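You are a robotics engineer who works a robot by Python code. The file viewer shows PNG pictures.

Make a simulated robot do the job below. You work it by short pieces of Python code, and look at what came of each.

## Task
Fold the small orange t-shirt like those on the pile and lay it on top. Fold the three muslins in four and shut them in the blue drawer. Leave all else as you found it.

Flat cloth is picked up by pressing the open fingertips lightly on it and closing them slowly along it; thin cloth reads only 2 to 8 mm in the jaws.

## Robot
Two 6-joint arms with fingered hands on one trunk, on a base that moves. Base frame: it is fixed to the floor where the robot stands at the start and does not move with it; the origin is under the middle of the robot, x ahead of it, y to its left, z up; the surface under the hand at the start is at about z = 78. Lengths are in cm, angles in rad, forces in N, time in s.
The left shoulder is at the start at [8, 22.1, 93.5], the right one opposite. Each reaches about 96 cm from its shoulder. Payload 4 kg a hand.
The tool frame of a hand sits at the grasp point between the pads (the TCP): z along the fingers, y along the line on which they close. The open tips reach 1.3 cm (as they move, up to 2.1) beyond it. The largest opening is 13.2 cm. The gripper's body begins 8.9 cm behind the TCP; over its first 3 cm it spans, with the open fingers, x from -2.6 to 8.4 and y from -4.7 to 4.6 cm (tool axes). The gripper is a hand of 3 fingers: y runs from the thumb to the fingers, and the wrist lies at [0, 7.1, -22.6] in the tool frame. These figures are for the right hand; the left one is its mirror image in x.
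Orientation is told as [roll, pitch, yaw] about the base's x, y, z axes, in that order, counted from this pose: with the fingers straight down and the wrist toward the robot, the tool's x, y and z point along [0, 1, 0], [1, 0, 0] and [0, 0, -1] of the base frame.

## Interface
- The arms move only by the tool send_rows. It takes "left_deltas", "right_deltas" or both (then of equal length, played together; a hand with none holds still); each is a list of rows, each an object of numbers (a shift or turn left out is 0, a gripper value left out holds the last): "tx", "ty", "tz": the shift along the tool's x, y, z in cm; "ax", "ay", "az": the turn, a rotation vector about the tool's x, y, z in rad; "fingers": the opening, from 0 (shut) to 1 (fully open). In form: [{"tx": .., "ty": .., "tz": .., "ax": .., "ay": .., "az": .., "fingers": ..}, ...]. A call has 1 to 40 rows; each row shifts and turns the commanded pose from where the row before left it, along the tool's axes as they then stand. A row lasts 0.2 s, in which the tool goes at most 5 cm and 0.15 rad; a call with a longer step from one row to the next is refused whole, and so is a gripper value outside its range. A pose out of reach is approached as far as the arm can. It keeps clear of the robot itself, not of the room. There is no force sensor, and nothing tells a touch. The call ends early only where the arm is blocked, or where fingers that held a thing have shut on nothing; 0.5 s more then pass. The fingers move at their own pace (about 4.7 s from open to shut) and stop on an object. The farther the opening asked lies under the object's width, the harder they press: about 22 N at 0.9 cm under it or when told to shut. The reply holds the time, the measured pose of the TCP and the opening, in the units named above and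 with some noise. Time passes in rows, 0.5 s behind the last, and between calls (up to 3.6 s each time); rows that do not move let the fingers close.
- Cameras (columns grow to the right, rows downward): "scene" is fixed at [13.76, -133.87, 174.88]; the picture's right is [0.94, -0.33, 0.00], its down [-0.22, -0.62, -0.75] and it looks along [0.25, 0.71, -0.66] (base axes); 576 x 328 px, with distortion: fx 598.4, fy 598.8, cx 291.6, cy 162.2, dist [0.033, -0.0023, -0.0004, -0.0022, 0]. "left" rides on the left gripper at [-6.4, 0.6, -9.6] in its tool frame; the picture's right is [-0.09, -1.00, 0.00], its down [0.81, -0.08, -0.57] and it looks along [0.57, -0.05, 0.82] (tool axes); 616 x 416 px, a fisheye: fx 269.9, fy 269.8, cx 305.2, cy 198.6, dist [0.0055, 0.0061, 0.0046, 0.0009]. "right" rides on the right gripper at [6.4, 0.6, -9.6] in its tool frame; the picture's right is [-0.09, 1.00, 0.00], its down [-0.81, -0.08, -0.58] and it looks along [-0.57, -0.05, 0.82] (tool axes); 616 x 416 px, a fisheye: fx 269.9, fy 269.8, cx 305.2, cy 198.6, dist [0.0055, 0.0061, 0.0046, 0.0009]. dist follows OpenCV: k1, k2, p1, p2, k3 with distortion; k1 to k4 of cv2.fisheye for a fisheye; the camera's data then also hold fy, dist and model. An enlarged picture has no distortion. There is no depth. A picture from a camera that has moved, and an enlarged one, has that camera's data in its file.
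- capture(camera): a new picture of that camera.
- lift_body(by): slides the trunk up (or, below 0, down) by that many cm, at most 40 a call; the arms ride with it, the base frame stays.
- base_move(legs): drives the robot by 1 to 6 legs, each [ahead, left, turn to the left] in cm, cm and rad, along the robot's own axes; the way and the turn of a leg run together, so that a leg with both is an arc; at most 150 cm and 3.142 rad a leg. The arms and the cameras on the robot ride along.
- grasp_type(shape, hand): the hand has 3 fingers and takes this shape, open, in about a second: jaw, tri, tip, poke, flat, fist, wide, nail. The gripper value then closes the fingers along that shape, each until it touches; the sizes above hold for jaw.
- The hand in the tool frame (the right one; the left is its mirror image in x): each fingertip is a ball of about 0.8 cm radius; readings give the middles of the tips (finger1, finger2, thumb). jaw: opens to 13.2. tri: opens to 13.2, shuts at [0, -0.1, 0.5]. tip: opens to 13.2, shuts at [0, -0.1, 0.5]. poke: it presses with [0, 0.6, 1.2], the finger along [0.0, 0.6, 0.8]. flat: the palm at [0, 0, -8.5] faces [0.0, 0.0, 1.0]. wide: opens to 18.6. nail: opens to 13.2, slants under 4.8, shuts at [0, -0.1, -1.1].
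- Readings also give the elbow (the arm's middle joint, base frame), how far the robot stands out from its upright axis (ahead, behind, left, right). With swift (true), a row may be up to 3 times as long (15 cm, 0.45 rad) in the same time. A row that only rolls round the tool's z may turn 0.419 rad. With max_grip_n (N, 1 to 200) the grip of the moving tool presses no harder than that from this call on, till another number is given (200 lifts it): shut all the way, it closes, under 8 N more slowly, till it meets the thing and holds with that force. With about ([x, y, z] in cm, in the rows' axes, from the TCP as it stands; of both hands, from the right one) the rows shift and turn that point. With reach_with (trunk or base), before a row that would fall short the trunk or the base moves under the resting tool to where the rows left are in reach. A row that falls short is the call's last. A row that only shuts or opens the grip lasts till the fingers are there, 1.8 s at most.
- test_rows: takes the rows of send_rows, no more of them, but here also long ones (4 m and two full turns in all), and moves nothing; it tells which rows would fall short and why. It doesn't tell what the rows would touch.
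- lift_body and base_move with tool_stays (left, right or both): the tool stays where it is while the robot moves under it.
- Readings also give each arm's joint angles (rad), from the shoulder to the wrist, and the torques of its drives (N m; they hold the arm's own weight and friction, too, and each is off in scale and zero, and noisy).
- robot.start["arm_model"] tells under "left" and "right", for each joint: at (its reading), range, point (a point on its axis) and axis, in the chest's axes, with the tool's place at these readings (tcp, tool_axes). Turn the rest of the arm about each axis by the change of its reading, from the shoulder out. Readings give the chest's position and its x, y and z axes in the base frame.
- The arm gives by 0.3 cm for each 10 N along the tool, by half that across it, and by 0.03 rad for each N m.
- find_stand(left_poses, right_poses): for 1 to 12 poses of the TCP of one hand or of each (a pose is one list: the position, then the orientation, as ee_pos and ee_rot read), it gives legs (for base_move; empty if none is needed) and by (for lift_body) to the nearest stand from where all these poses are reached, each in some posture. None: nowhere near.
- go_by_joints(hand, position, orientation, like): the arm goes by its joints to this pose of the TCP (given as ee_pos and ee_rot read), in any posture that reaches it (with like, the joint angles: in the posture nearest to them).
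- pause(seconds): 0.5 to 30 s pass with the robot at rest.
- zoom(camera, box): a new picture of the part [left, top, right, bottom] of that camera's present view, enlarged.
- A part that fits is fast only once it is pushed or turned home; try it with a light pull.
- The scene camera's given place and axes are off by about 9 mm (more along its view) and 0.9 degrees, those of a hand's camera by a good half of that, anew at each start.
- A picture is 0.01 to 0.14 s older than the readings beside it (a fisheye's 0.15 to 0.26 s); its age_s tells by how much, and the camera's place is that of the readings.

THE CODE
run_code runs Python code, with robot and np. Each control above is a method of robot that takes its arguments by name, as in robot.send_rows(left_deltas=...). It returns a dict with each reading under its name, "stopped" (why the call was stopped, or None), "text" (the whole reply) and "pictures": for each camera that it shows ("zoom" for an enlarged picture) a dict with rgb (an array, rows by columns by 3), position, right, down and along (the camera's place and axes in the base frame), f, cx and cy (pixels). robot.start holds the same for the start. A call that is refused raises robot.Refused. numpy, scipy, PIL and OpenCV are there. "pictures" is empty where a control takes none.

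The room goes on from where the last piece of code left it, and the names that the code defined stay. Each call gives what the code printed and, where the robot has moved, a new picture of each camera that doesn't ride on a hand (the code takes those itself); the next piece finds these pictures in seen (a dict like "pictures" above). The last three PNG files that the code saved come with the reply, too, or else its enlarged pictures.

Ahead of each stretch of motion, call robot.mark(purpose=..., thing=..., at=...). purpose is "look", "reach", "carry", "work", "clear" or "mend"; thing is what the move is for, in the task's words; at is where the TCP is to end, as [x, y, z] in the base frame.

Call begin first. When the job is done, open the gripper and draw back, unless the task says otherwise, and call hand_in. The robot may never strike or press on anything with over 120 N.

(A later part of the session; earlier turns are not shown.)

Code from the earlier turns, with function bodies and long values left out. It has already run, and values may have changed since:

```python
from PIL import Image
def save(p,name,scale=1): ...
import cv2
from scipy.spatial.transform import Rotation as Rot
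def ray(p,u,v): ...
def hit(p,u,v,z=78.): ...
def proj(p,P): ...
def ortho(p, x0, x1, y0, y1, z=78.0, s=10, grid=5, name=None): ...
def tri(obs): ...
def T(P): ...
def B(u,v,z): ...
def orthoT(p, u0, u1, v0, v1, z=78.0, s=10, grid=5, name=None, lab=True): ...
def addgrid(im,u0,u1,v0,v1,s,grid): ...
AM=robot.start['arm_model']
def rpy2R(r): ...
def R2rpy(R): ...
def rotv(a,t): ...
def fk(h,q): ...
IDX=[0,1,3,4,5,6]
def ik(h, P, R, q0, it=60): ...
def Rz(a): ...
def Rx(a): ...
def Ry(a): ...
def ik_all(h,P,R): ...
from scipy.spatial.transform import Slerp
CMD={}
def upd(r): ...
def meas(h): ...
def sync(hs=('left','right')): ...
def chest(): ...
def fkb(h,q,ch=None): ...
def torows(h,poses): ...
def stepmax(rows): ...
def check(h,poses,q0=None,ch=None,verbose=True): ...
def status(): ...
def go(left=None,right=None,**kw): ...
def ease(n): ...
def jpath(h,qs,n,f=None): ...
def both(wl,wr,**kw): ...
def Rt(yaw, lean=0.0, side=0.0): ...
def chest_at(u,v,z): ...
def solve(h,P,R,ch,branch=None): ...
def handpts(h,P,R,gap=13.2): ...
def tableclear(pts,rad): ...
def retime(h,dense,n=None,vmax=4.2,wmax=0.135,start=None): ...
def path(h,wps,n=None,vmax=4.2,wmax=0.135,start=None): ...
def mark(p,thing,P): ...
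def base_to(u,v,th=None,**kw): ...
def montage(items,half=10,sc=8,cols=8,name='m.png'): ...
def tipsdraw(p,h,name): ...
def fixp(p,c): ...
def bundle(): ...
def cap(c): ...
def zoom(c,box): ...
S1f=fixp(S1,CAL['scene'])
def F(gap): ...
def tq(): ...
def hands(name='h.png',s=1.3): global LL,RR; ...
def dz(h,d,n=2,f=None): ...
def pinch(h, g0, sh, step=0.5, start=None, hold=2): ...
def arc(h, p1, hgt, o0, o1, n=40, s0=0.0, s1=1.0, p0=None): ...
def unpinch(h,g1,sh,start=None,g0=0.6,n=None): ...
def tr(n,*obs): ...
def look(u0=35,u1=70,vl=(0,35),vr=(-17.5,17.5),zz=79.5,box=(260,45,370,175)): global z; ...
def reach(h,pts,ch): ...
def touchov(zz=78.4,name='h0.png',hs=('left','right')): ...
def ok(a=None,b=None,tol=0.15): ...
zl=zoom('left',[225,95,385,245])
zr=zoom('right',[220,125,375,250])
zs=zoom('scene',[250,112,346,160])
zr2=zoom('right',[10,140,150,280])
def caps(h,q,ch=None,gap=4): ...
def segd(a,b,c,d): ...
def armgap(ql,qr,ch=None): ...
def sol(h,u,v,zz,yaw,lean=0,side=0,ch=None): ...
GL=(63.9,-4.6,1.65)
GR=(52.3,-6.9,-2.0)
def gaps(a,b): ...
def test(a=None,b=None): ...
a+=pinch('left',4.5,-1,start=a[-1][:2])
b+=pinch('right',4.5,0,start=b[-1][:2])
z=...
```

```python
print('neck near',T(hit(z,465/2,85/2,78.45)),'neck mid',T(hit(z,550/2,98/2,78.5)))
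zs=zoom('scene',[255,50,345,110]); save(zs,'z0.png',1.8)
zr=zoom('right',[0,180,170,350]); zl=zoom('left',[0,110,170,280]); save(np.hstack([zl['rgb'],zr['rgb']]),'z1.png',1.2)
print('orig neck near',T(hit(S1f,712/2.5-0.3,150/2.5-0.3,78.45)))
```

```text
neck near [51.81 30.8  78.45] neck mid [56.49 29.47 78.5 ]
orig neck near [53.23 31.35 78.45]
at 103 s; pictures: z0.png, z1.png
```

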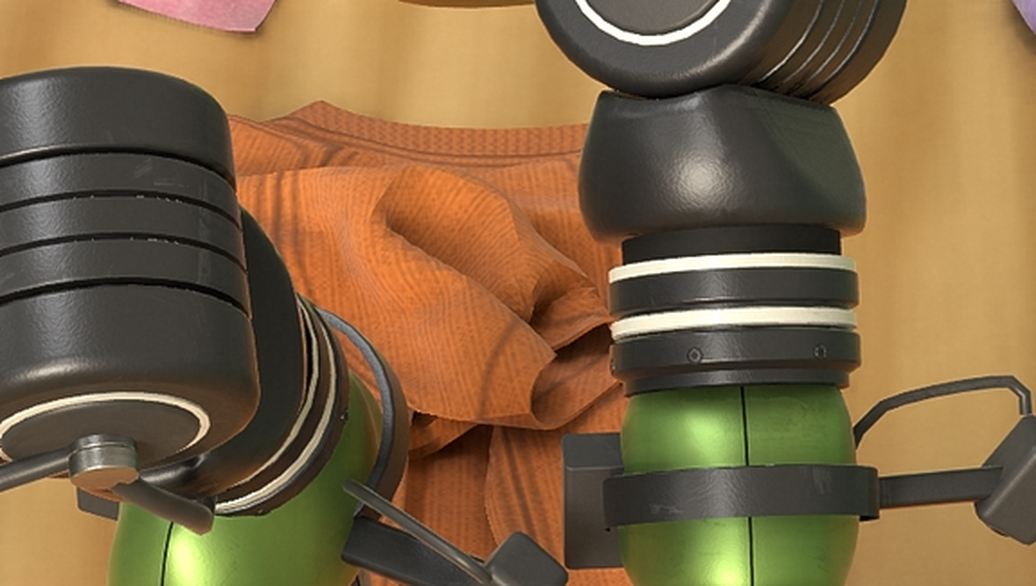

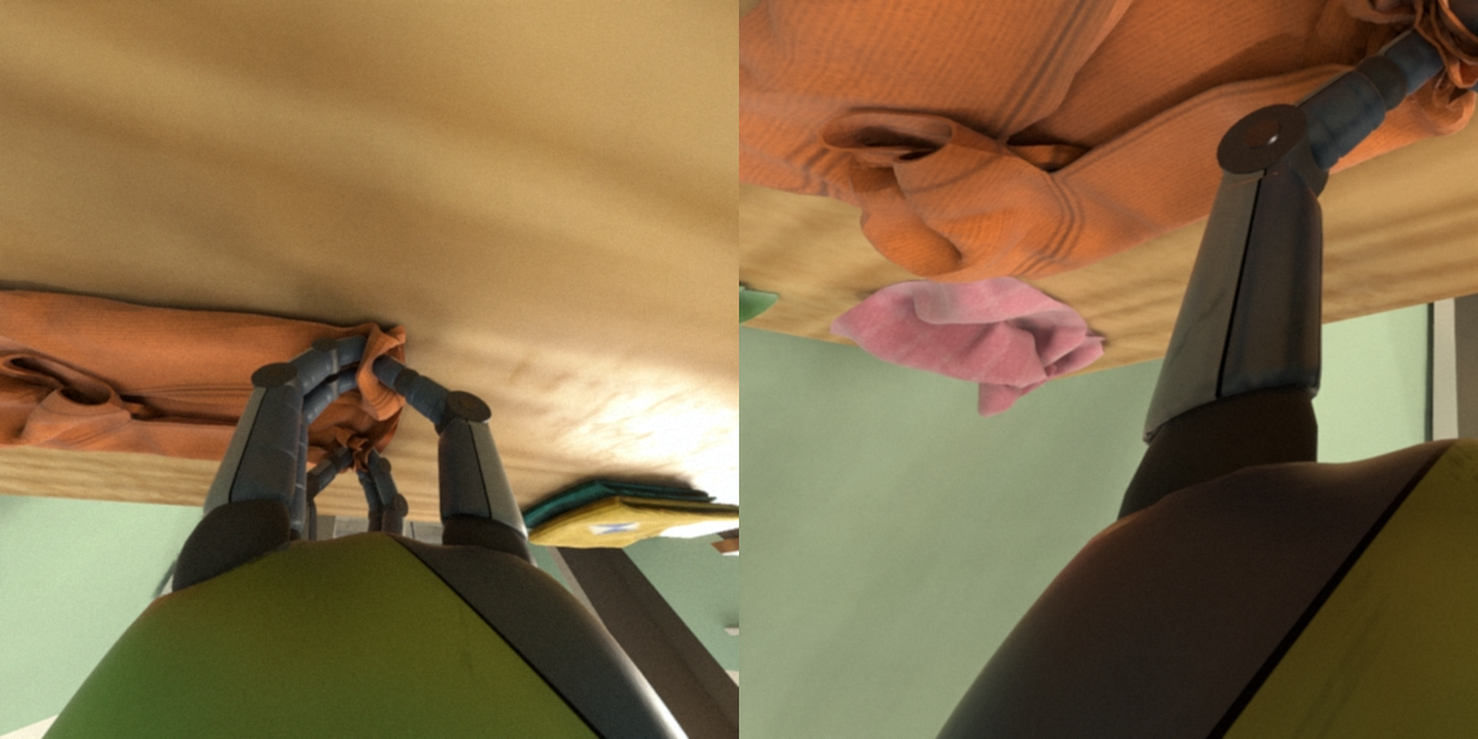

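```python
AL=dict(p1=(62.6,23.0,83.2),hgt=10.5,o0=(1.65,0,0),o1=(1.6,0,0),p0=T(CMD['left'][0]))
AR=dict(p1=(50.8,23.0,83.2),hgt=10.5,o0=(-2.0,0,0),o1=(-1.85,0.08,0),p0=T(CMD['right'][0]))
a=retime('left',arc('left',s1=0.95,**AL),n=20); b=retime('right',arc('right',s1=0.95,**AR),n=20)
print(gaps(a,b))
if ok(a,b) and test(a,b):
    mark('work','orange t-shirt',B(*AL['p1']))
    r=go(left=a,right=b); status()
    hands('h0.png'); z=zoom('scene',(240,40,360,135)); save(z,'z0.png',2)
    orthoT(z,40,72,0,40,z=79.5,s=22,grid=2.5,name='o1.png')
```

```text
(0.5, 3, 4)
left maxerr 0.00 margins [1.32 1.29 0.8  2.15 0.24 0.87] dq 0.08 elbow zmin 103.9 qend [ 0.04  0.14  0.    1.64  0.71 -1.73  1.71]
right maxerr 0.00 margins [1.02 0.95 0.47 2.25 0.57 0.36] dq 0.07 elbow zmin 102.8 qend [-0.85  0.12  0.    1.66  0.26 -1.1   2.64]
every row is in reach
left T [62.74 22.28 84.92] err [0.11 0.06 0.17] rot err 0.007 gap 1.39 q [ 0.03  0.14  0.    1.65  0.7  -1.73  1.71]
right T [50.87 22.15 84.77] err [ 0.03 -0.08  0.02] rot err 0.005 gap 1.04 q [-0.85  0.11  0.    1.67  0.26 -1.11  2.64]
t 108.7 chest [ 11.31   5.97 140.48] stopped None
at 109 s; pictures: scene, h0.png, z0.png, o1.png
```

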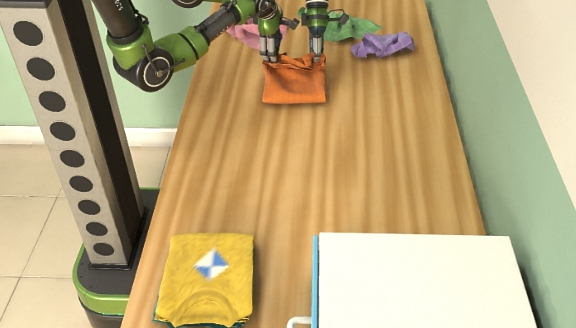

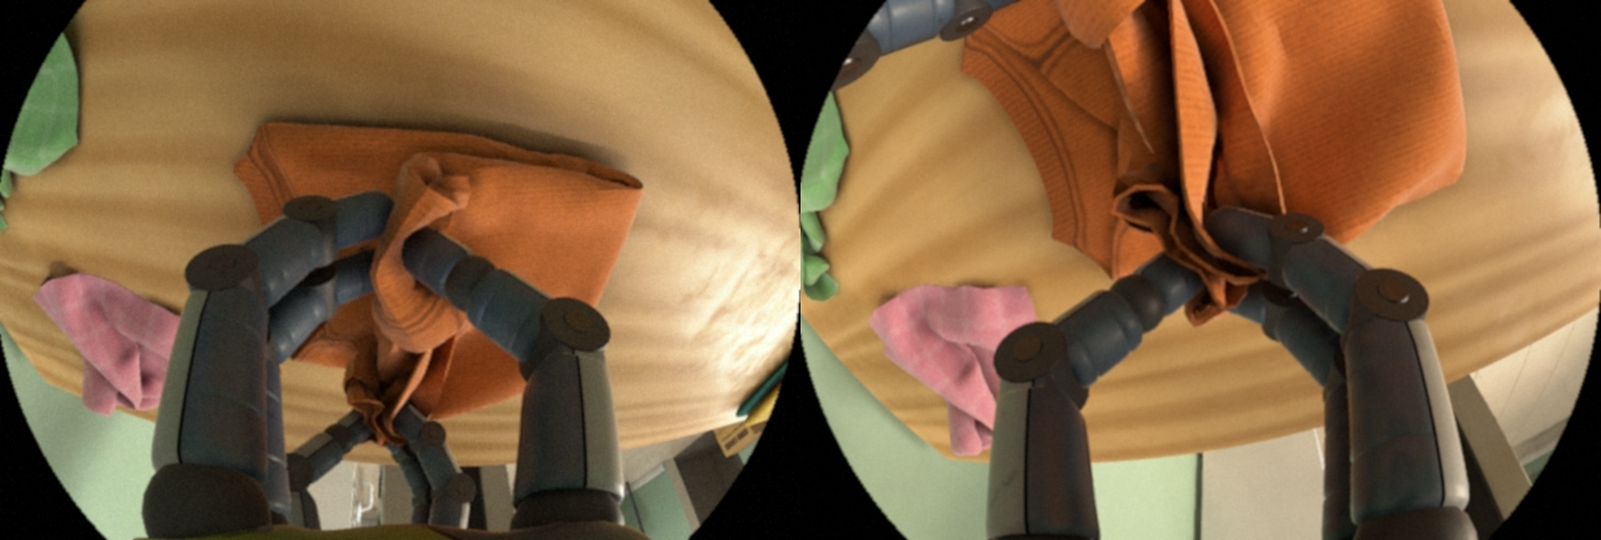

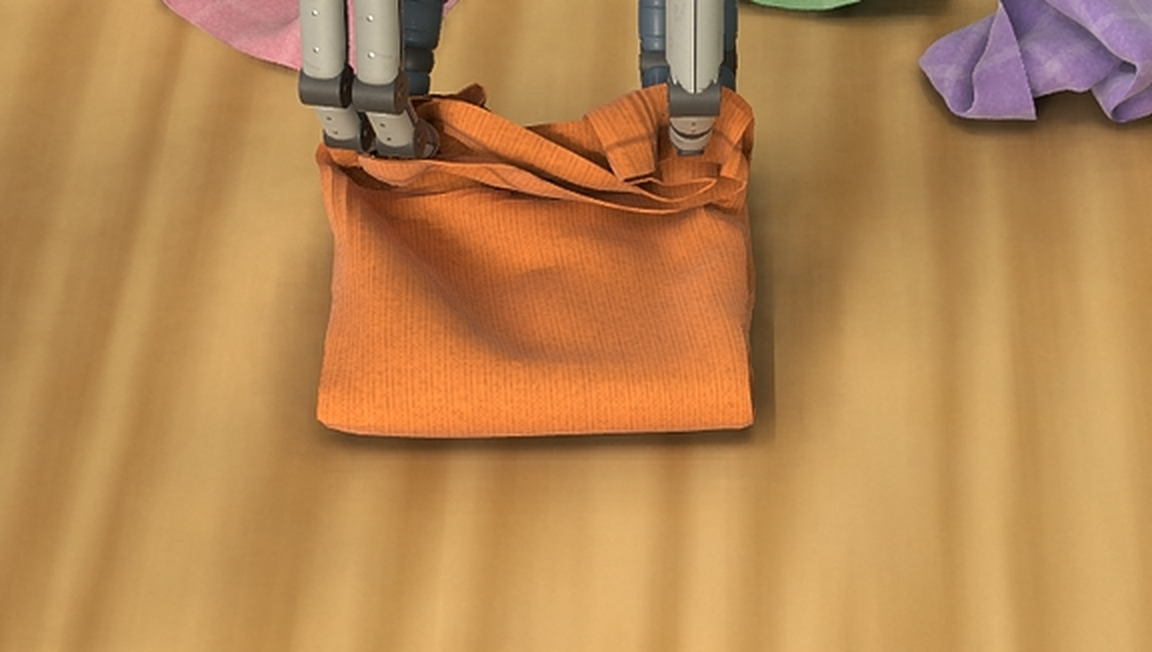

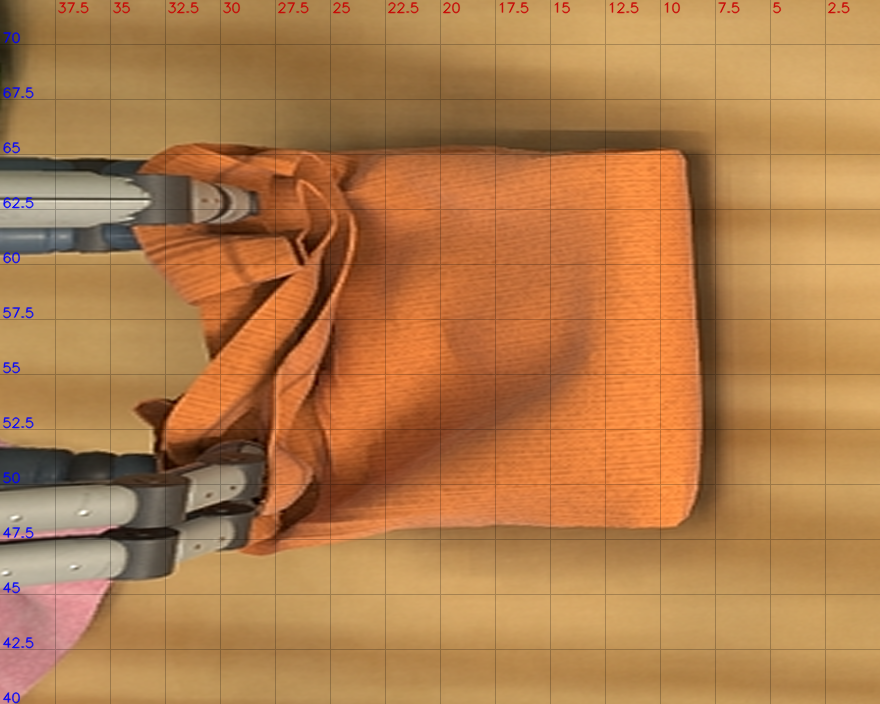

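```python
RL_=Rt(1.6); RR_=Rt(-1.85,0.08)
a=path('left',[(B(62.5,23.2,83.2),RL_)],n=3); b=path('right',[(B(50.9,23.2,83.2),RR_)],n=3)
a+=unpinch('left',4.2,-0.8,start=a[-1][:2],g0=1.4,n=6); b+=unpinch('right',4.2,0.8,start=b[-1][:2],g0=1.0,n=6)
pa=T(a[-1][0]); pb=T(b[-1][0])
a+=path('left',[(B(62.4,pa[1]+4,83.3),RL_),(B(62.4,pa[1]+7,83.6),RL_),(B(62.4,pa[1]+8,87),RL_),(B(62.4,24,91),RL_)],n=14,start=a[-1][:2])
b+=path('right',[(B(50.9,pb[1]+4,83.3),RR_),(B(50.9,pb[1]+7,83.6),RR_),(B(50.7,pb[1]+8,87),RR_),(B(50.4,24,91),RR_)],n=14,start=b[-1][:2])
print(gaps(a,b))
if ok(a,b) and test(a,b):
    r=go(left=a,right=b); status()
    hands('h0.png'); z=zoom('scene',(240,40,360,135)); save(z,'z0.png',2)
    orthoT(z,40,72,0,40,z=80.5,s=22,grid=2.5,name='o1.png')
```

```text
(-2.1, 1, 3)
left maxerr 0.02 margins [1.61 1.29 0.78 2.11 0.06 1.2 ] dq 0.05 elbow zmin 103.8 qend [ 0.07  0.17  0.    1.79  0.74 -1.89  1.8 ]
right maxerr 0.01 margins [0.88 1.27 0.79 2.6  0.75 0.22] dq 0.07 elbow zmin 103.7 qend [-0.88  0.17  0.    1.78  0.23 -1.26  2.71]
right hand would fall short: row 13, 14, 16 (row 13: the arm would meet the other arm; short by 0.3 cm and 0.0 rad; the last pose is in reach with the trunk moved by 10.0 cm; with reach_with the robot looks for a place from which the rows are in reach)
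at 109 s; pictures: scene
```

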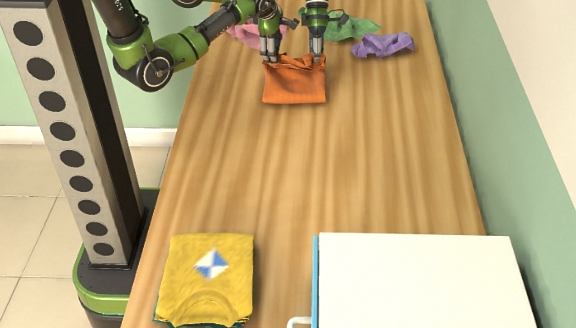

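```python
RR2=Rt(-1.85,0.08,0.35)
a=path('left',[(B(62.5,23.2,83.2),RL_)],n=3); b=path('right',[(B(50.9,23.2,83.2),RR_)],n=3)
a+=unpinch('left',4.2,-0.8,start=a[-1][:2],g0=1.4,n=6); b+=unpinch('right',4.2,0.8,start=b[-1][:2],g0=1.0,n=6)
pa=T(a[-1][0]); pb=T(b[-1][0])
a+=path('left',[(B(62.4,pa[1]+4,83.3),RL_),(B(62.4,pa[1]+7,83.6),RL_),(B(62.4,pa[1]+8,87),RL_),(B(62.4,23,90.5),Rt(1.65,0.05))],n=14,start=a[-1][:2])
b+=path('right',[(B(50.9,pb[1]+3,84.1),RR2),(B(50.9,pb[1]+6,84.5),RR2),(B(50.7,pb[1]+6.5,87.5),RR2),(B(50.2,21,90.5),Rt(-1.85,0.08,0.1))],n=14,start=b[-1][:2])
print(gaps(a,b))
if ok(a,b) and test(a,b):
    r=go(left=a,right=b); status()
    hands('h0.png'); z=zoom('scene',(240,40,360,135)); save(z,'z0.png',2)
    orthoT(z,40,72,0,40,z=80.5,s=22,grid=2.5,name='o1.png')
```

```text
(-0.1, 3, 4)
left maxerr 0.01 margins [1.61 1.28 0.74 2.12 0.08 1.19] dq 0.06 elbow zmin 103.8 qend [ 0.05  0.13  0.    1.83  0.72 -1.8   1.81]
right maxerr 0.01 margins [0.99 1.21 0.69 2.25 0.82 0.34] dq 0.10 elbow zmin 103.3 qend [-0.8   0.06  0.    1.88  0.34 -1.19  2.63]
every row is in reach
left T [62.45 23.02 90.68] err [0.05 0.02 0.18] rot err 0.004 gap 4.32 q [ 0.06  0.12  0.    1.84  0.73 -1.81  1.81]
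right T [50.23 20.91 90.58] err [ 0.03 -0.09  0.08] rot err 0.003 gap 4.27 q [-0.8   0.06  0.    1.89  0.34 -1.19  2.63]
t 113.8 chest [ 11.29   5.96 140.48] stopped None
at 114 s; pictures: scene, h0.png, z0.png, o1.png
```

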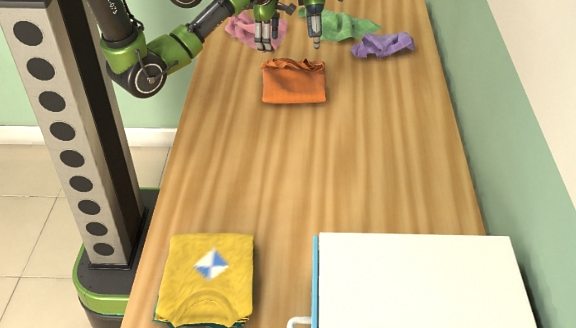

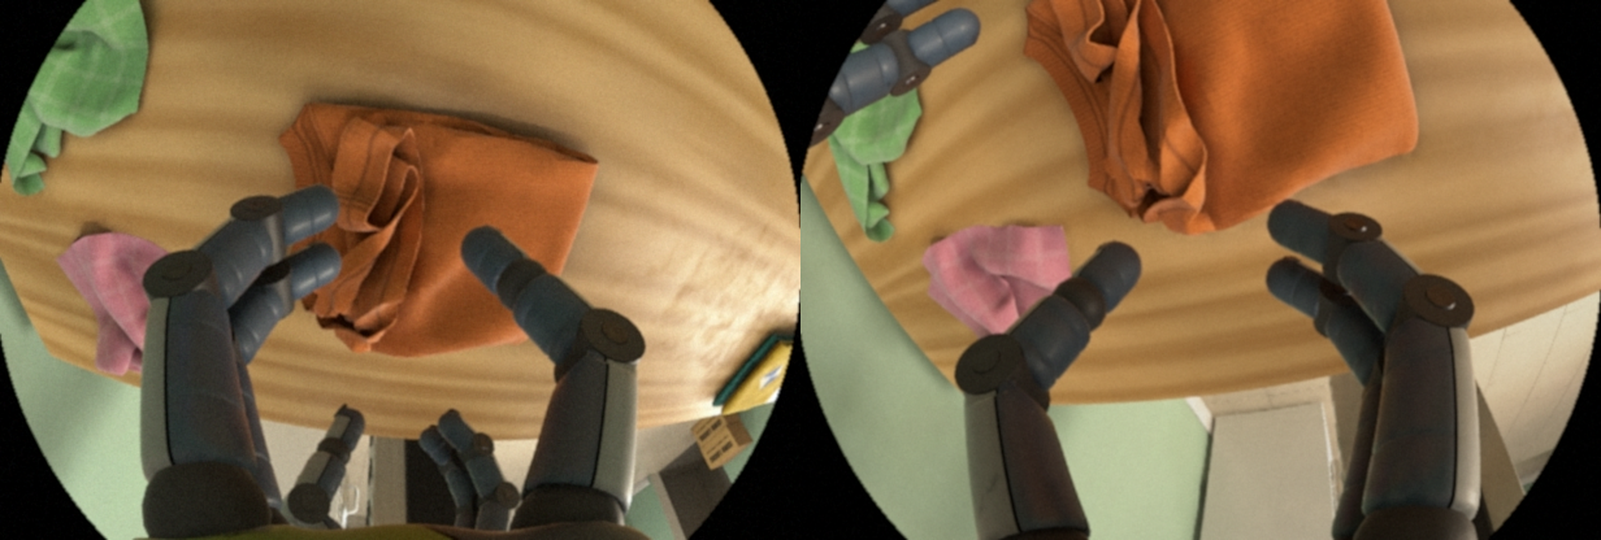

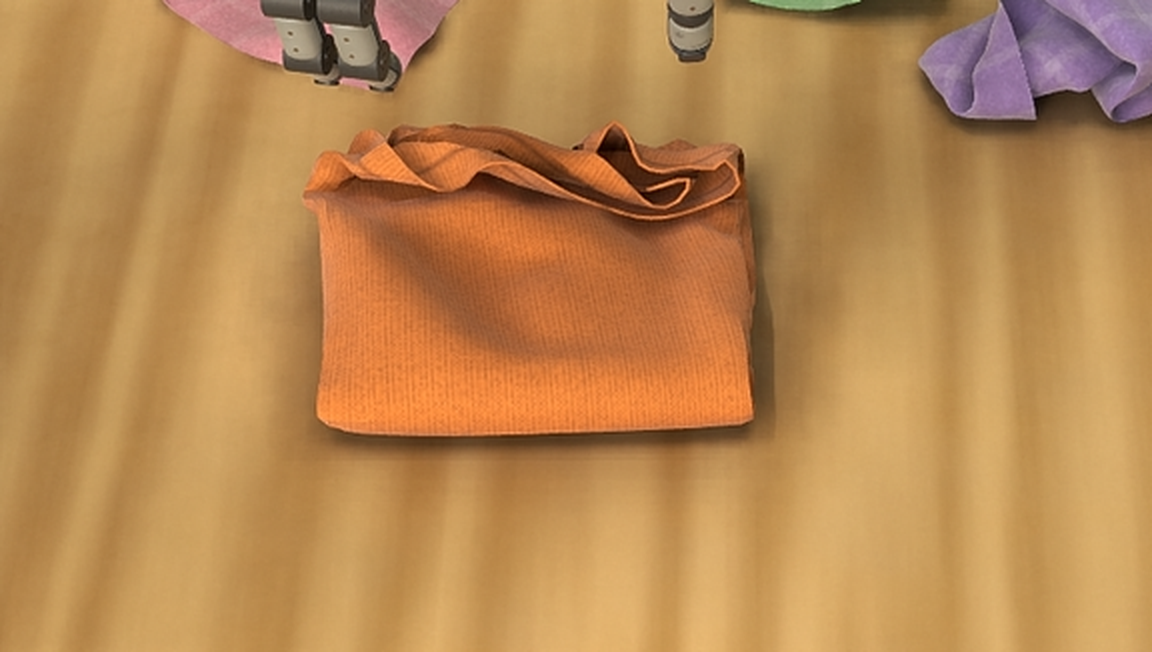

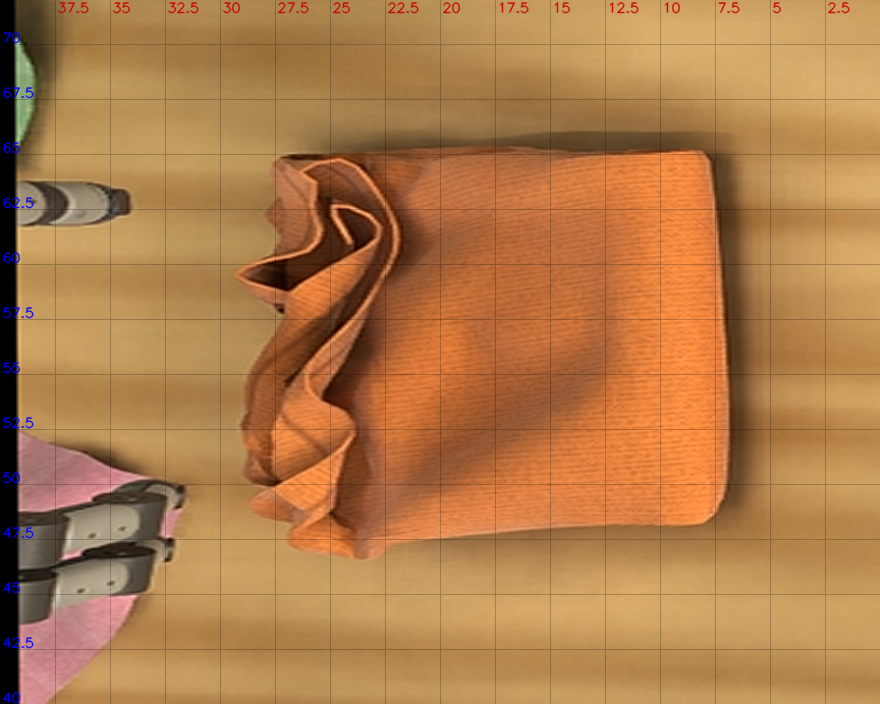

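```python
zl=zoom('left',[205,60,395,280]); zr=zoom('right',[160,0,360,190]); zs=zoom('scene',[250,45,346,105])
save(zl,'z1.png',1.5); save(zr,'z2.png',1.5); save(zs,'z3.png',2)
```

```text
at 114 s; pictures: z1.png, z2.png, z3.png
```

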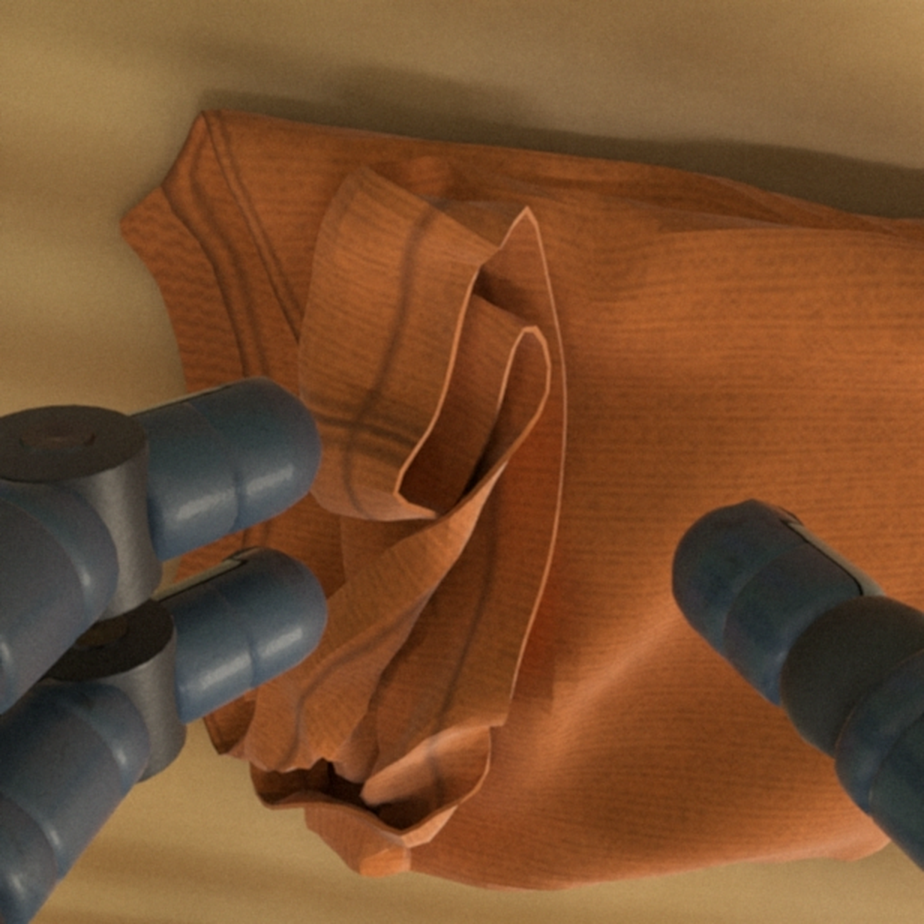

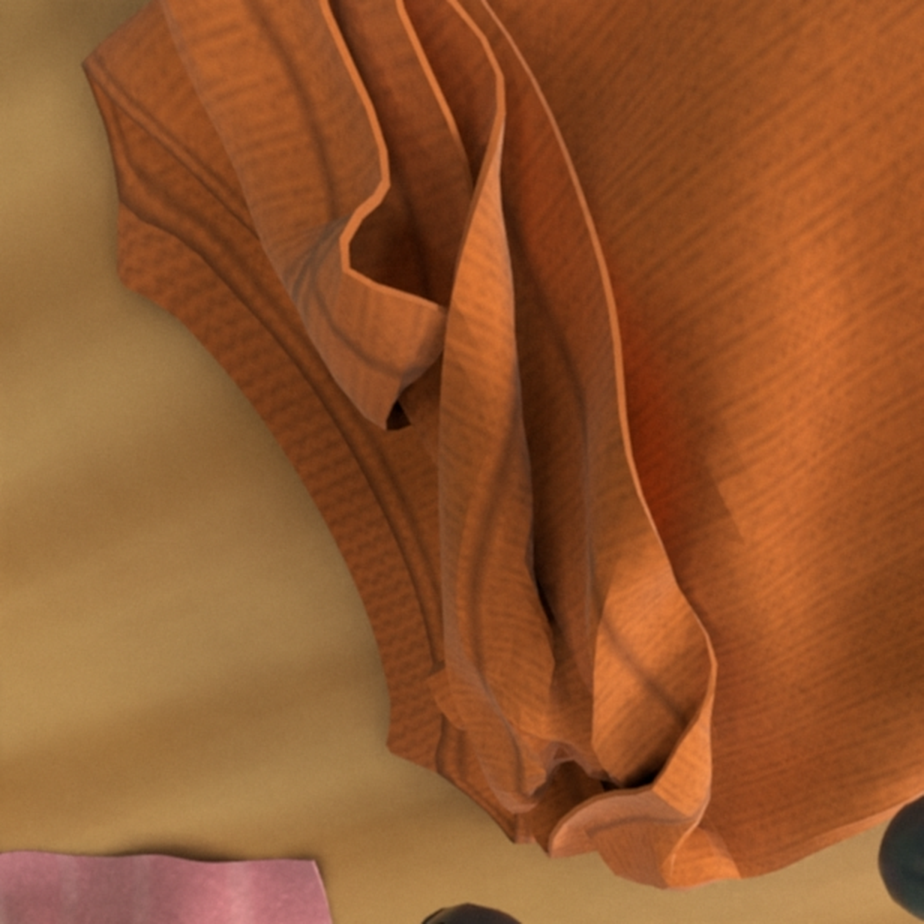

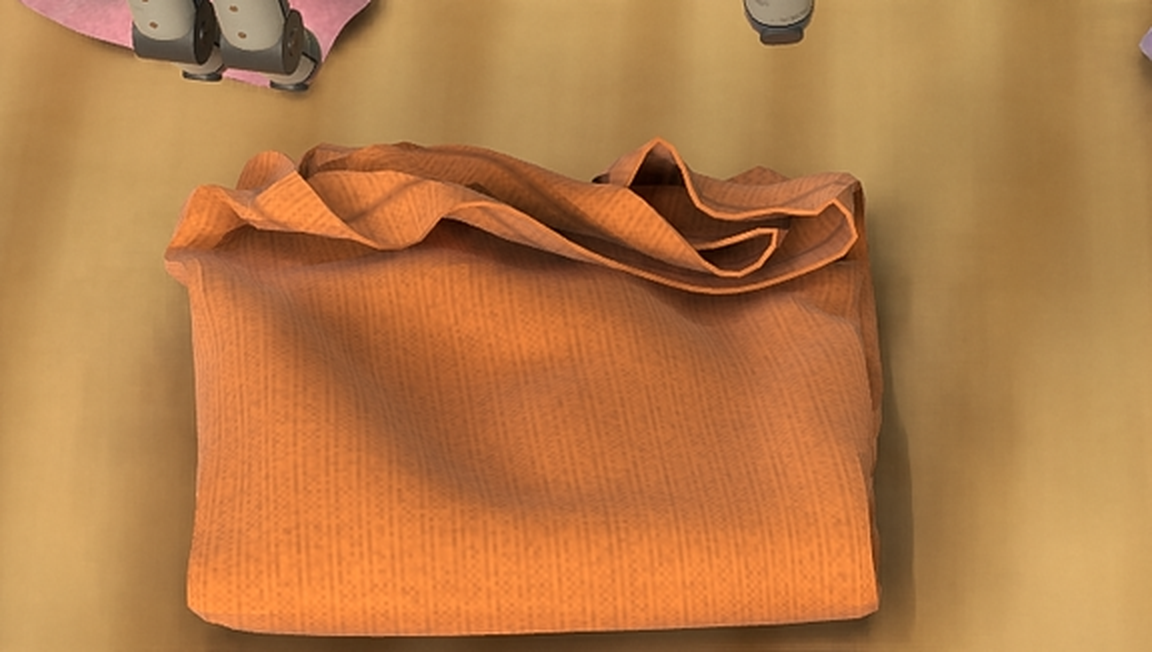

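```python
tr('flap peak',(zl,399/1.5,492/1.5),(zr,345/1.5,267/1.5),(zs,658/2,140/2))
tr('far corner',(zl,528/1.5,209/1.5),(zs,838/2,202/2))
tr('inner fold',(zl,529/1.5,327/1.5),(zs,775/2,231/2))
tr('near dip',(zl,492/1.5,745/1.5),(zr,715/1.5,660/1.5),(zs,392/2,248/2))
tr('neck far',(zl,121/1.5,222/1.5),(zr,119/1.5,275/1.5))
tr('shoulder far',(zl,203/1.5,112/1.5),(zr,83/1.5,64/1.5))
from scipy import ndimage as ndi
def sweep(ps,u0,u1,v0,v1,zs_,s=12,win=13,hp=3):
    best=None; sc=[]
    for zz in zs_:
        ims=[]
        for p in ps:
            im=orthoT(p,u0,u1,v0,v1,z=zz,s=s,grid=0).astype(np.float32); g=im.mean(2); m=g>5
            g=np.log(g+10); g=ndi.gaussian_filter(g,0.7)-ndi.gaussian_filter(g,hp); g[~ndi.binary_erosion(m,iterations=5)]=0; ims.append(g)
        tot=0
        for i in range(len(ims)):
            for j in range(i):
                f=lambda x:ndi.gaussian_filter(x,win/2)
                tot=tot+f(ims[i]*ims[j])/np.sqrt(f(ims[i]**2)*f(ims[j]**2)+1e-10)
        sc.append(tot)
    sc=np.array(sc); return np.array(zs_)[sc.argmax(0)],sc.max(0)
def showH(H,Q,u0,u1,v0,v1,s,lo=78,hi=85,thr=0.3,name='hm.png',step=2.5,k=2):
    im=cv2.applyColorMap(np.clip((H-lo)/(hi-lo)*255,0,255).astype(np.uint8),cv2.COLORMAP_TURBO)[:,:,::-1].copy(); im[Q<thr]=60
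    im=cv2.resize(im,None,fx=k,fy=k,interpolation=cv2.INTER_NEAREST); im=addgrid(im,u0,u1,v0,v1,s*k,step)
    for u in np.arange(np.ceil(u0/step)*step+step,u1,step):
        for v in np.arange(np.ceil(v0/step)*step,v1-1,step):
            i,j=int((u1-u)*s),int((v1-v)*s)
            if i<H.shape[0] and j<H.shape[1] and Q[i,j]>thr: cv2.putText(im,'%.1f'%(H[i,j]-78),(j*k-12,i*k+4),0,0.42,(255,255,255),1,cv2.LINE_AA)
    Image.fromarray(im).save(name)
zl2=zoom('left',[290,90,470,260]); zr2=zoom('right',[290,0,490,190])
H,Q=sweep([zl2,zr2],45,68,5,25,np.arange(78,85,0.1),s=16,win=18,hp=4)
showH(H,Q,45,68,5,25,16)
```

```text
flap peak [59.61 24.19 83.48] [0.13 0.17 0.14]
far corner [64.61 22.66 82.68] [0.34 0.34]
inner fold [62.72 22.21 82.14] [0.07 0.07]
near dip [52.39 21.21 82.15] [0.23 0.55 0.38]
neck far [62.46 30.86 77.8 ] [0.03 0.03]
shoulder far [65.01 28.96 78.48] [0. 0.]
at 114 s; pictures: hm.png
```

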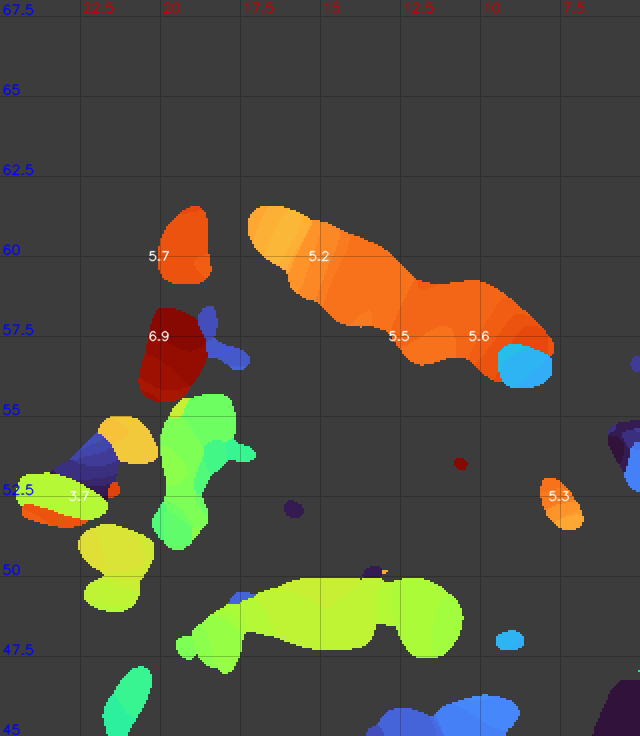

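```python
GL=(62.3,10.5,1.65); GR=(50.9,10.1,-1.85)
a=path('left',[(B(GL[0],GL[1]+1.5,87),Rt(GL[2]),F(4.1)),(B(GL[0],GL[1],83.5),Rt(GL[2]),F(4.1)),(B(GL[0],GL[1],80.0),Rt(GL[2]),F(4.1))],n=10)
b=path('right',[(B(GR[0]-0.2,GR[1]+1.5,87),Rt(GR[2]),F(4.1)),(B(GR[0],GR[1],83.5),Rt(GR[2]),F(4.1)),(B(GR[0],GR[1],80.0),Rt(GR[2]),F(4.1))],n=10)
print(gaps(a,b))
if ok(a,b) and test(a,b):
    mark('reach','orange t-shirt',B(GL[0],GL[1],80))
    r=go(left=a,right=b); status(); tq()
    hands('h0.png'); z=zoom('scene',(245,60,345,120)); save(z,'z0.png',2)
```

```text
(-0.3, 3, 4)
left maxerr 0.01 margins [1.63 1.28 0.74 2.14 0.21 1.04] dq 0.07 elbow zmin 103.8 qend [-0.24  0.15  0.    1.48  0.66 -1.42  1.86]
right maxerr 0.01 margins [1.08 1.09 0.63 2.38 0.7  0.38] dq 0.06 elbow zmin 102.9 qend [-0.58 -0.07  0.    1.74  0.48 -1.15  2.35]
every row is in reach
left T [62.39 10.5  80.27] err [ 0.09 -0.    0.27] rot err 0.005 gap 4.22 q [-0.24  0.15  0.    1.5   0.66 -1.43  1.87]
right T [50.92  9.95 80.17] err [ 0.02 -0.15  0.17] rot err 0.006 gap 4.13 q [-0.58 -0.07  0.    1.75  0.47 -1.15  2.35]
t 116.3 chest [ 11.24   5.89 140.49] stopped None
tqL [-0.99, 9.68, -1.1, 5.17, 0.23, 0.23, -0.05] tqR [0.7, 7.21, -0.46, 6.06, 0.22, 0.36, -0.14]
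tipsL [[-1.29, 2.79, 0.44], [1.18, 2.81, 0.59], [0.02, -3.0, 0.5]] tipsR [[1.22, 2.94, 0.45], [-1.21, 2.81, 0.44], [0.04, -2.87, 0.42]]
at 116 s; pictures: scene, h0.png, z0.png
```

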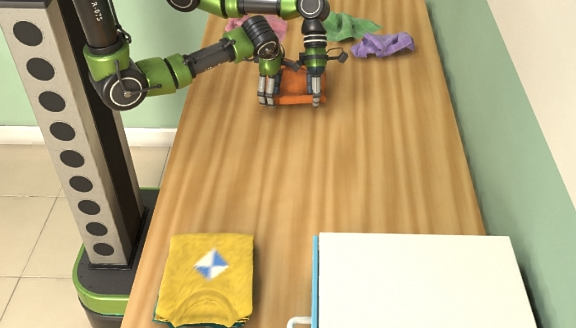

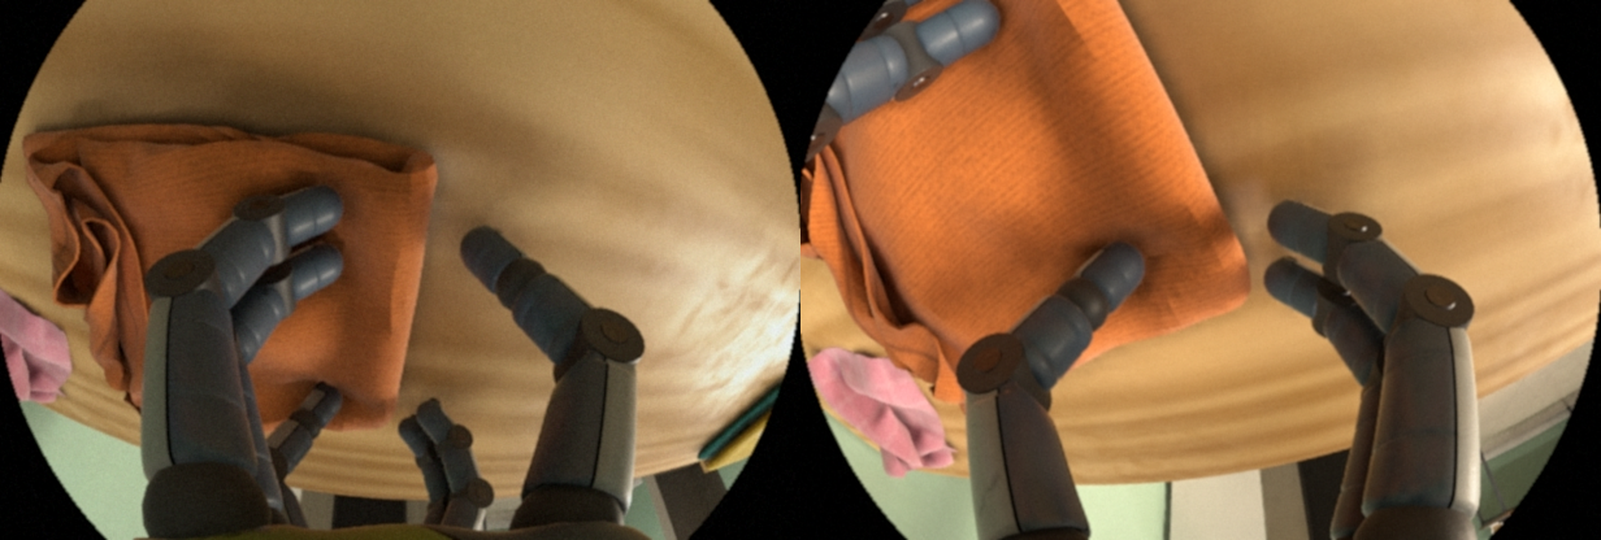

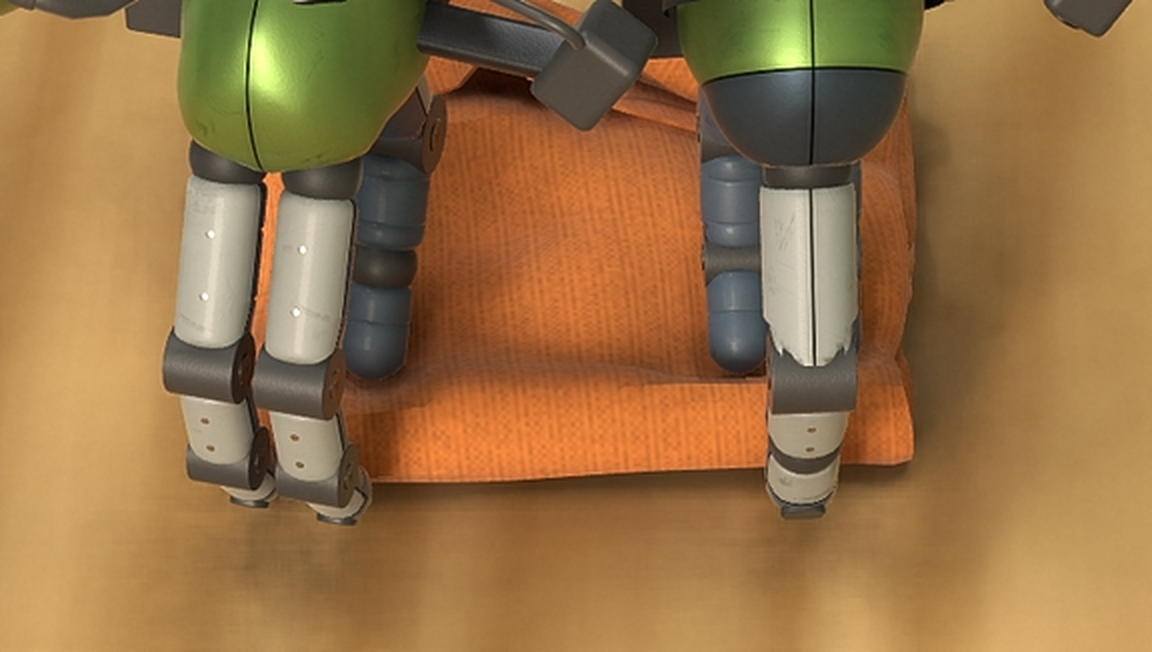

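```python
def pinch_about(h,g0,sgn,R1,gend=1.2,step=0.5,ntilt=2,hold=3):
    # keep the tip on the sgn side of y still, turn to R1 first, then close
    P,R=CMD[h]; tip=lambda g:np.array([0,sgn*(g/2+0.85),0.5]); X=P+R@tip(g0)
    sl=Slerp([0,1],Rot.from_matrix([R,R1])); out=[]
    for i in range(ntilt):
        Ri=sl((i+1)/ntilt).as_matrix(); out.append((X-Ri@tip(g0),Ri,None))
    g=g0
    while g>gend+0.01:
        g=max(g-step,gend); out.append((X-R1@tip(g),R1,F(g) if g>max(1.35,gend+0.01) else 0.))
    return out+[(out[-1][0],R1,0.)]*hold
a=pinch_about('left',4.1,+1,Rt(GL[2],0,0.13),gend=0.8); b=pinch_about('right',4.1,-1,Rt(GR[2],0,0.13),gend=0.8)
print(gaps(a,b))
if ok(a,b) and test(a,b):
    r=go(left=a,right=b); status(); tq()
    hands('h0.png'); z=zoom('scene',(245,60,345,120)); save(z,'z0.png',2)
    zl=zoom('left',[225,90,395,260]); save(zl,'z1.png',1.3)
```

```text
(-0.8, 3, 4)
left maxerr 0.00 margins [1.57 1.31 1.07 2.27 0.56 1.07] dq 0.07 elbow zmin 104.1 qend [-0.27  0.16  0.    1.49  0.53 -1.45  1.91]
right maxerr 0.00 margins [1.32 1.05 0.83 2.21 0.88 0.71] dq 0.09 elbow zmin 102.8 qend [-0.54 -0.07  0.    1.71  0.63 -1.08  2.26]
every row is in reach
left T [62.3  12.03 80.18] err [ 0.13 -0.06  0.35] rot err 0.007 gap 0.14 q [-0.27  0.16  0.    1.51  0.53 -1.46  1.91]
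right T [51.37 11.43 80.08] err [ 0.01 -0.2   0.24] rot err 0.006 gap 0.0 q [-0.54 -0.08  0.    1.72  0.62 -1.09  2.26]
t 119.4 chest [ 11.21   5.86 140.48] stopped None
tqL [-0.71, 8.67, -0.9, 5.81, 0.01, 0.12, -0.06] tqR [-0.02, 7.27, -0.16, 5.68, 0.23, 0.27, -0.04]
tipsL [[-1.15, 0.68, 0.64], [1.19, 0.79, 0.41], [-0.01, -1.3, 0.44]] tipsR [[1.2, 0.7, 0.66], [-1.15, 0.81, 0.61], [0.01, -1.44, 0.5]]
at 120 s; pictures: scene, h0.png, z0.png, z1.png
```

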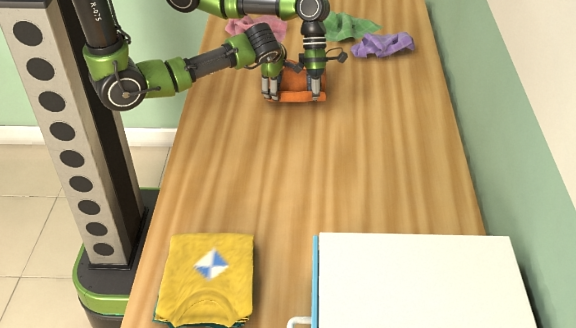

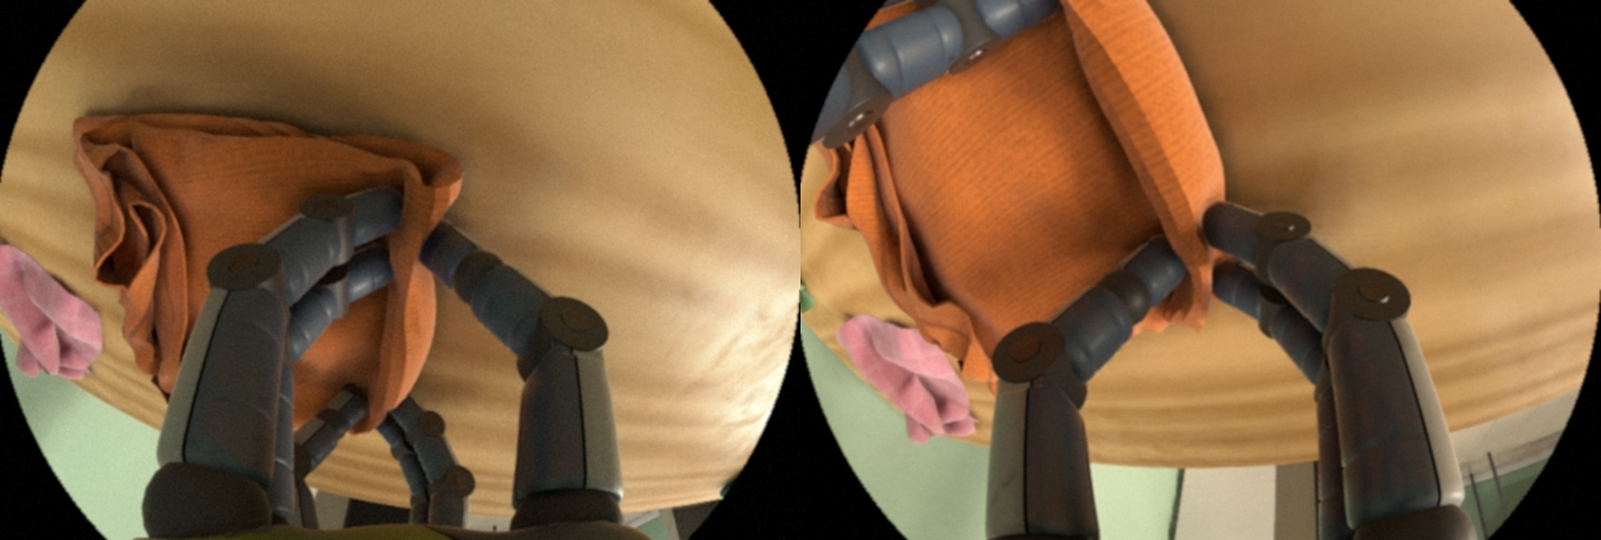

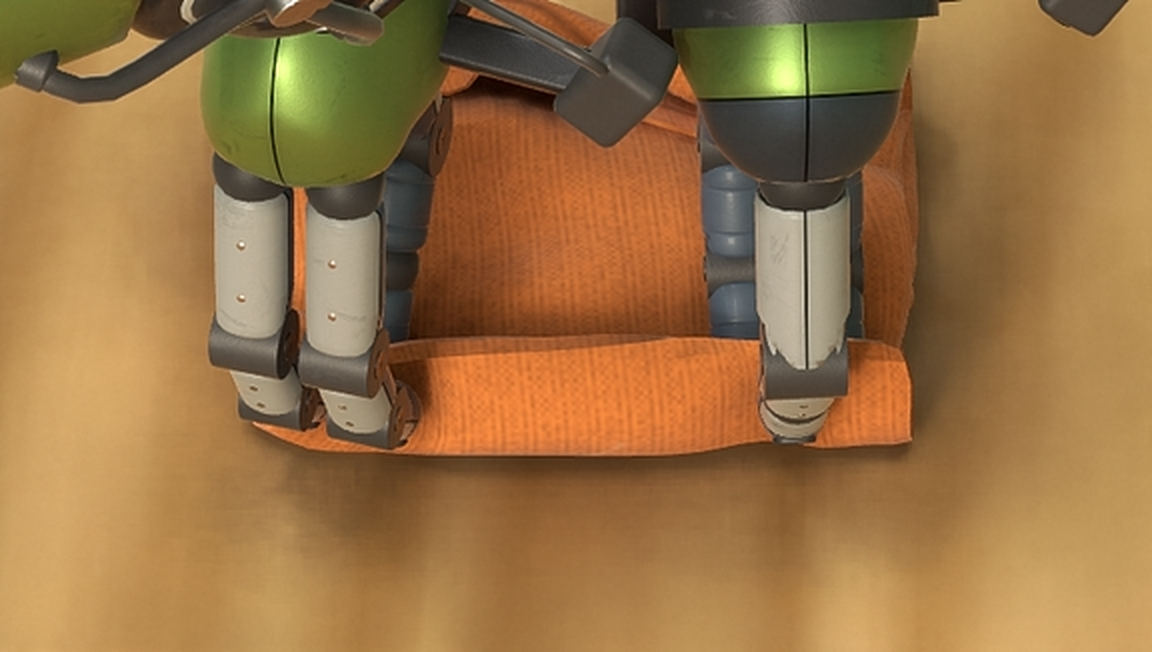

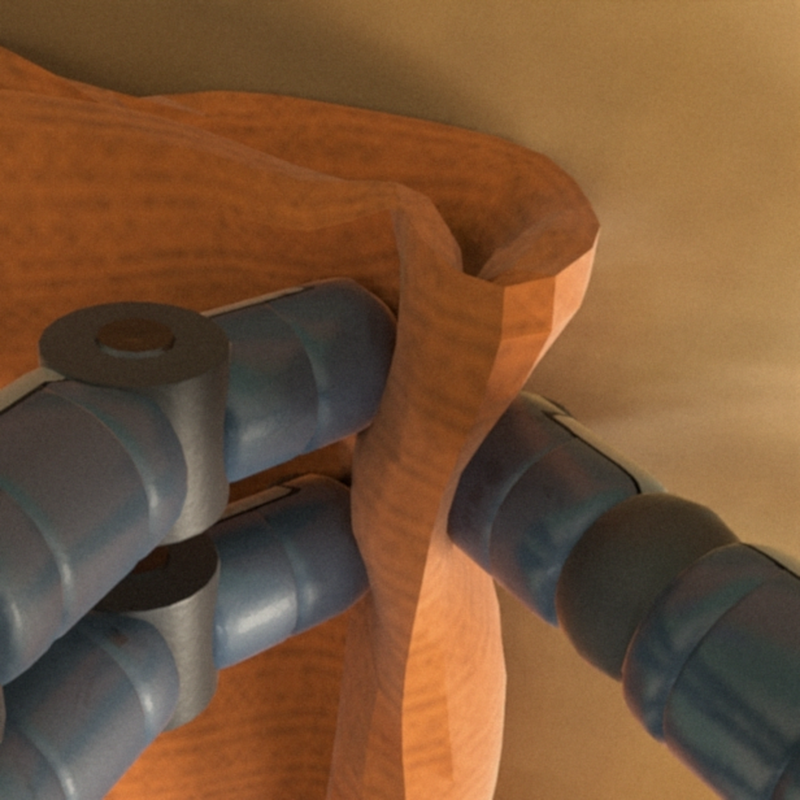

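```python
pa=T(CMD['left'][0]); pb=T(CMD['right'][0])
a=path('left',[(B(pa[0],pa[1]+0.5,85),Rt(1.7,0,0.05),0.)],n=6); b=path('right',[(B(pb[0],pb[1]+0.7,85),Rt(-1.88,0,0.05),0.)],n=6)
if ok(a,b) and test(a,b):
    mark('carry','orange t-shirt',B(47.3,-42,84))
    r=go(left=a,right=b); status(); tq()
    hands('h0.png'); z=zoom('scene',(245,50,345,120)); save(z,'z0.png',2)
```

```text
left maxerr 0.02 margins [1.61 1.29 0.91 2.26 0.46 1.02] dq 0.04 elbow zmin 103.9 qend [-0.22  0.14  0.    1.65  0.6  -1.54  1.98]
right maxerr 0.00 margins [1.26 1.08 0.73 2.24 0.79 0.55] dq 0.05 elbow zmin 102.8 qend [-0.6  -0.03  0.    1.84  0.47 -1.22  2.46]
every row is in reach
left T [62.23 12.61 85.15] err [0.06 0.02 0.15] rot err 0.001 gap 0.14 q [-0.22  0.14  0.    1.67  0.6  -1.55  1.98]
right T [51.31 12.19 85.08] err [-0.04 -0.14  0.08] rot err 0.003 gap 0.03 q [-0.61 -0.04  0.    1.85  0.46 -1.23  2.46]
t 122.5 chest [ 11.3    5.91 140.48] stopped None
tqL [-0.05, 9.75, -0.7, 6.76, 0.43, 0.11, -0.03] tqR [-0.25, 9.65, -0.22, 7.04, 0.24, 0.41, -0.05]
tipsL [[-1.15, 0.68, 0.64], [1.22, 0.73, 0.55], [-0.01, -1.3, 0.44]] tipsR [[1.2, 0.7, 0.66], [-1.22, 0.73, 0.65], [0.03, -1.34, 0.41]]
at 123 s; pictures: scene, h0.png, z0.png
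```

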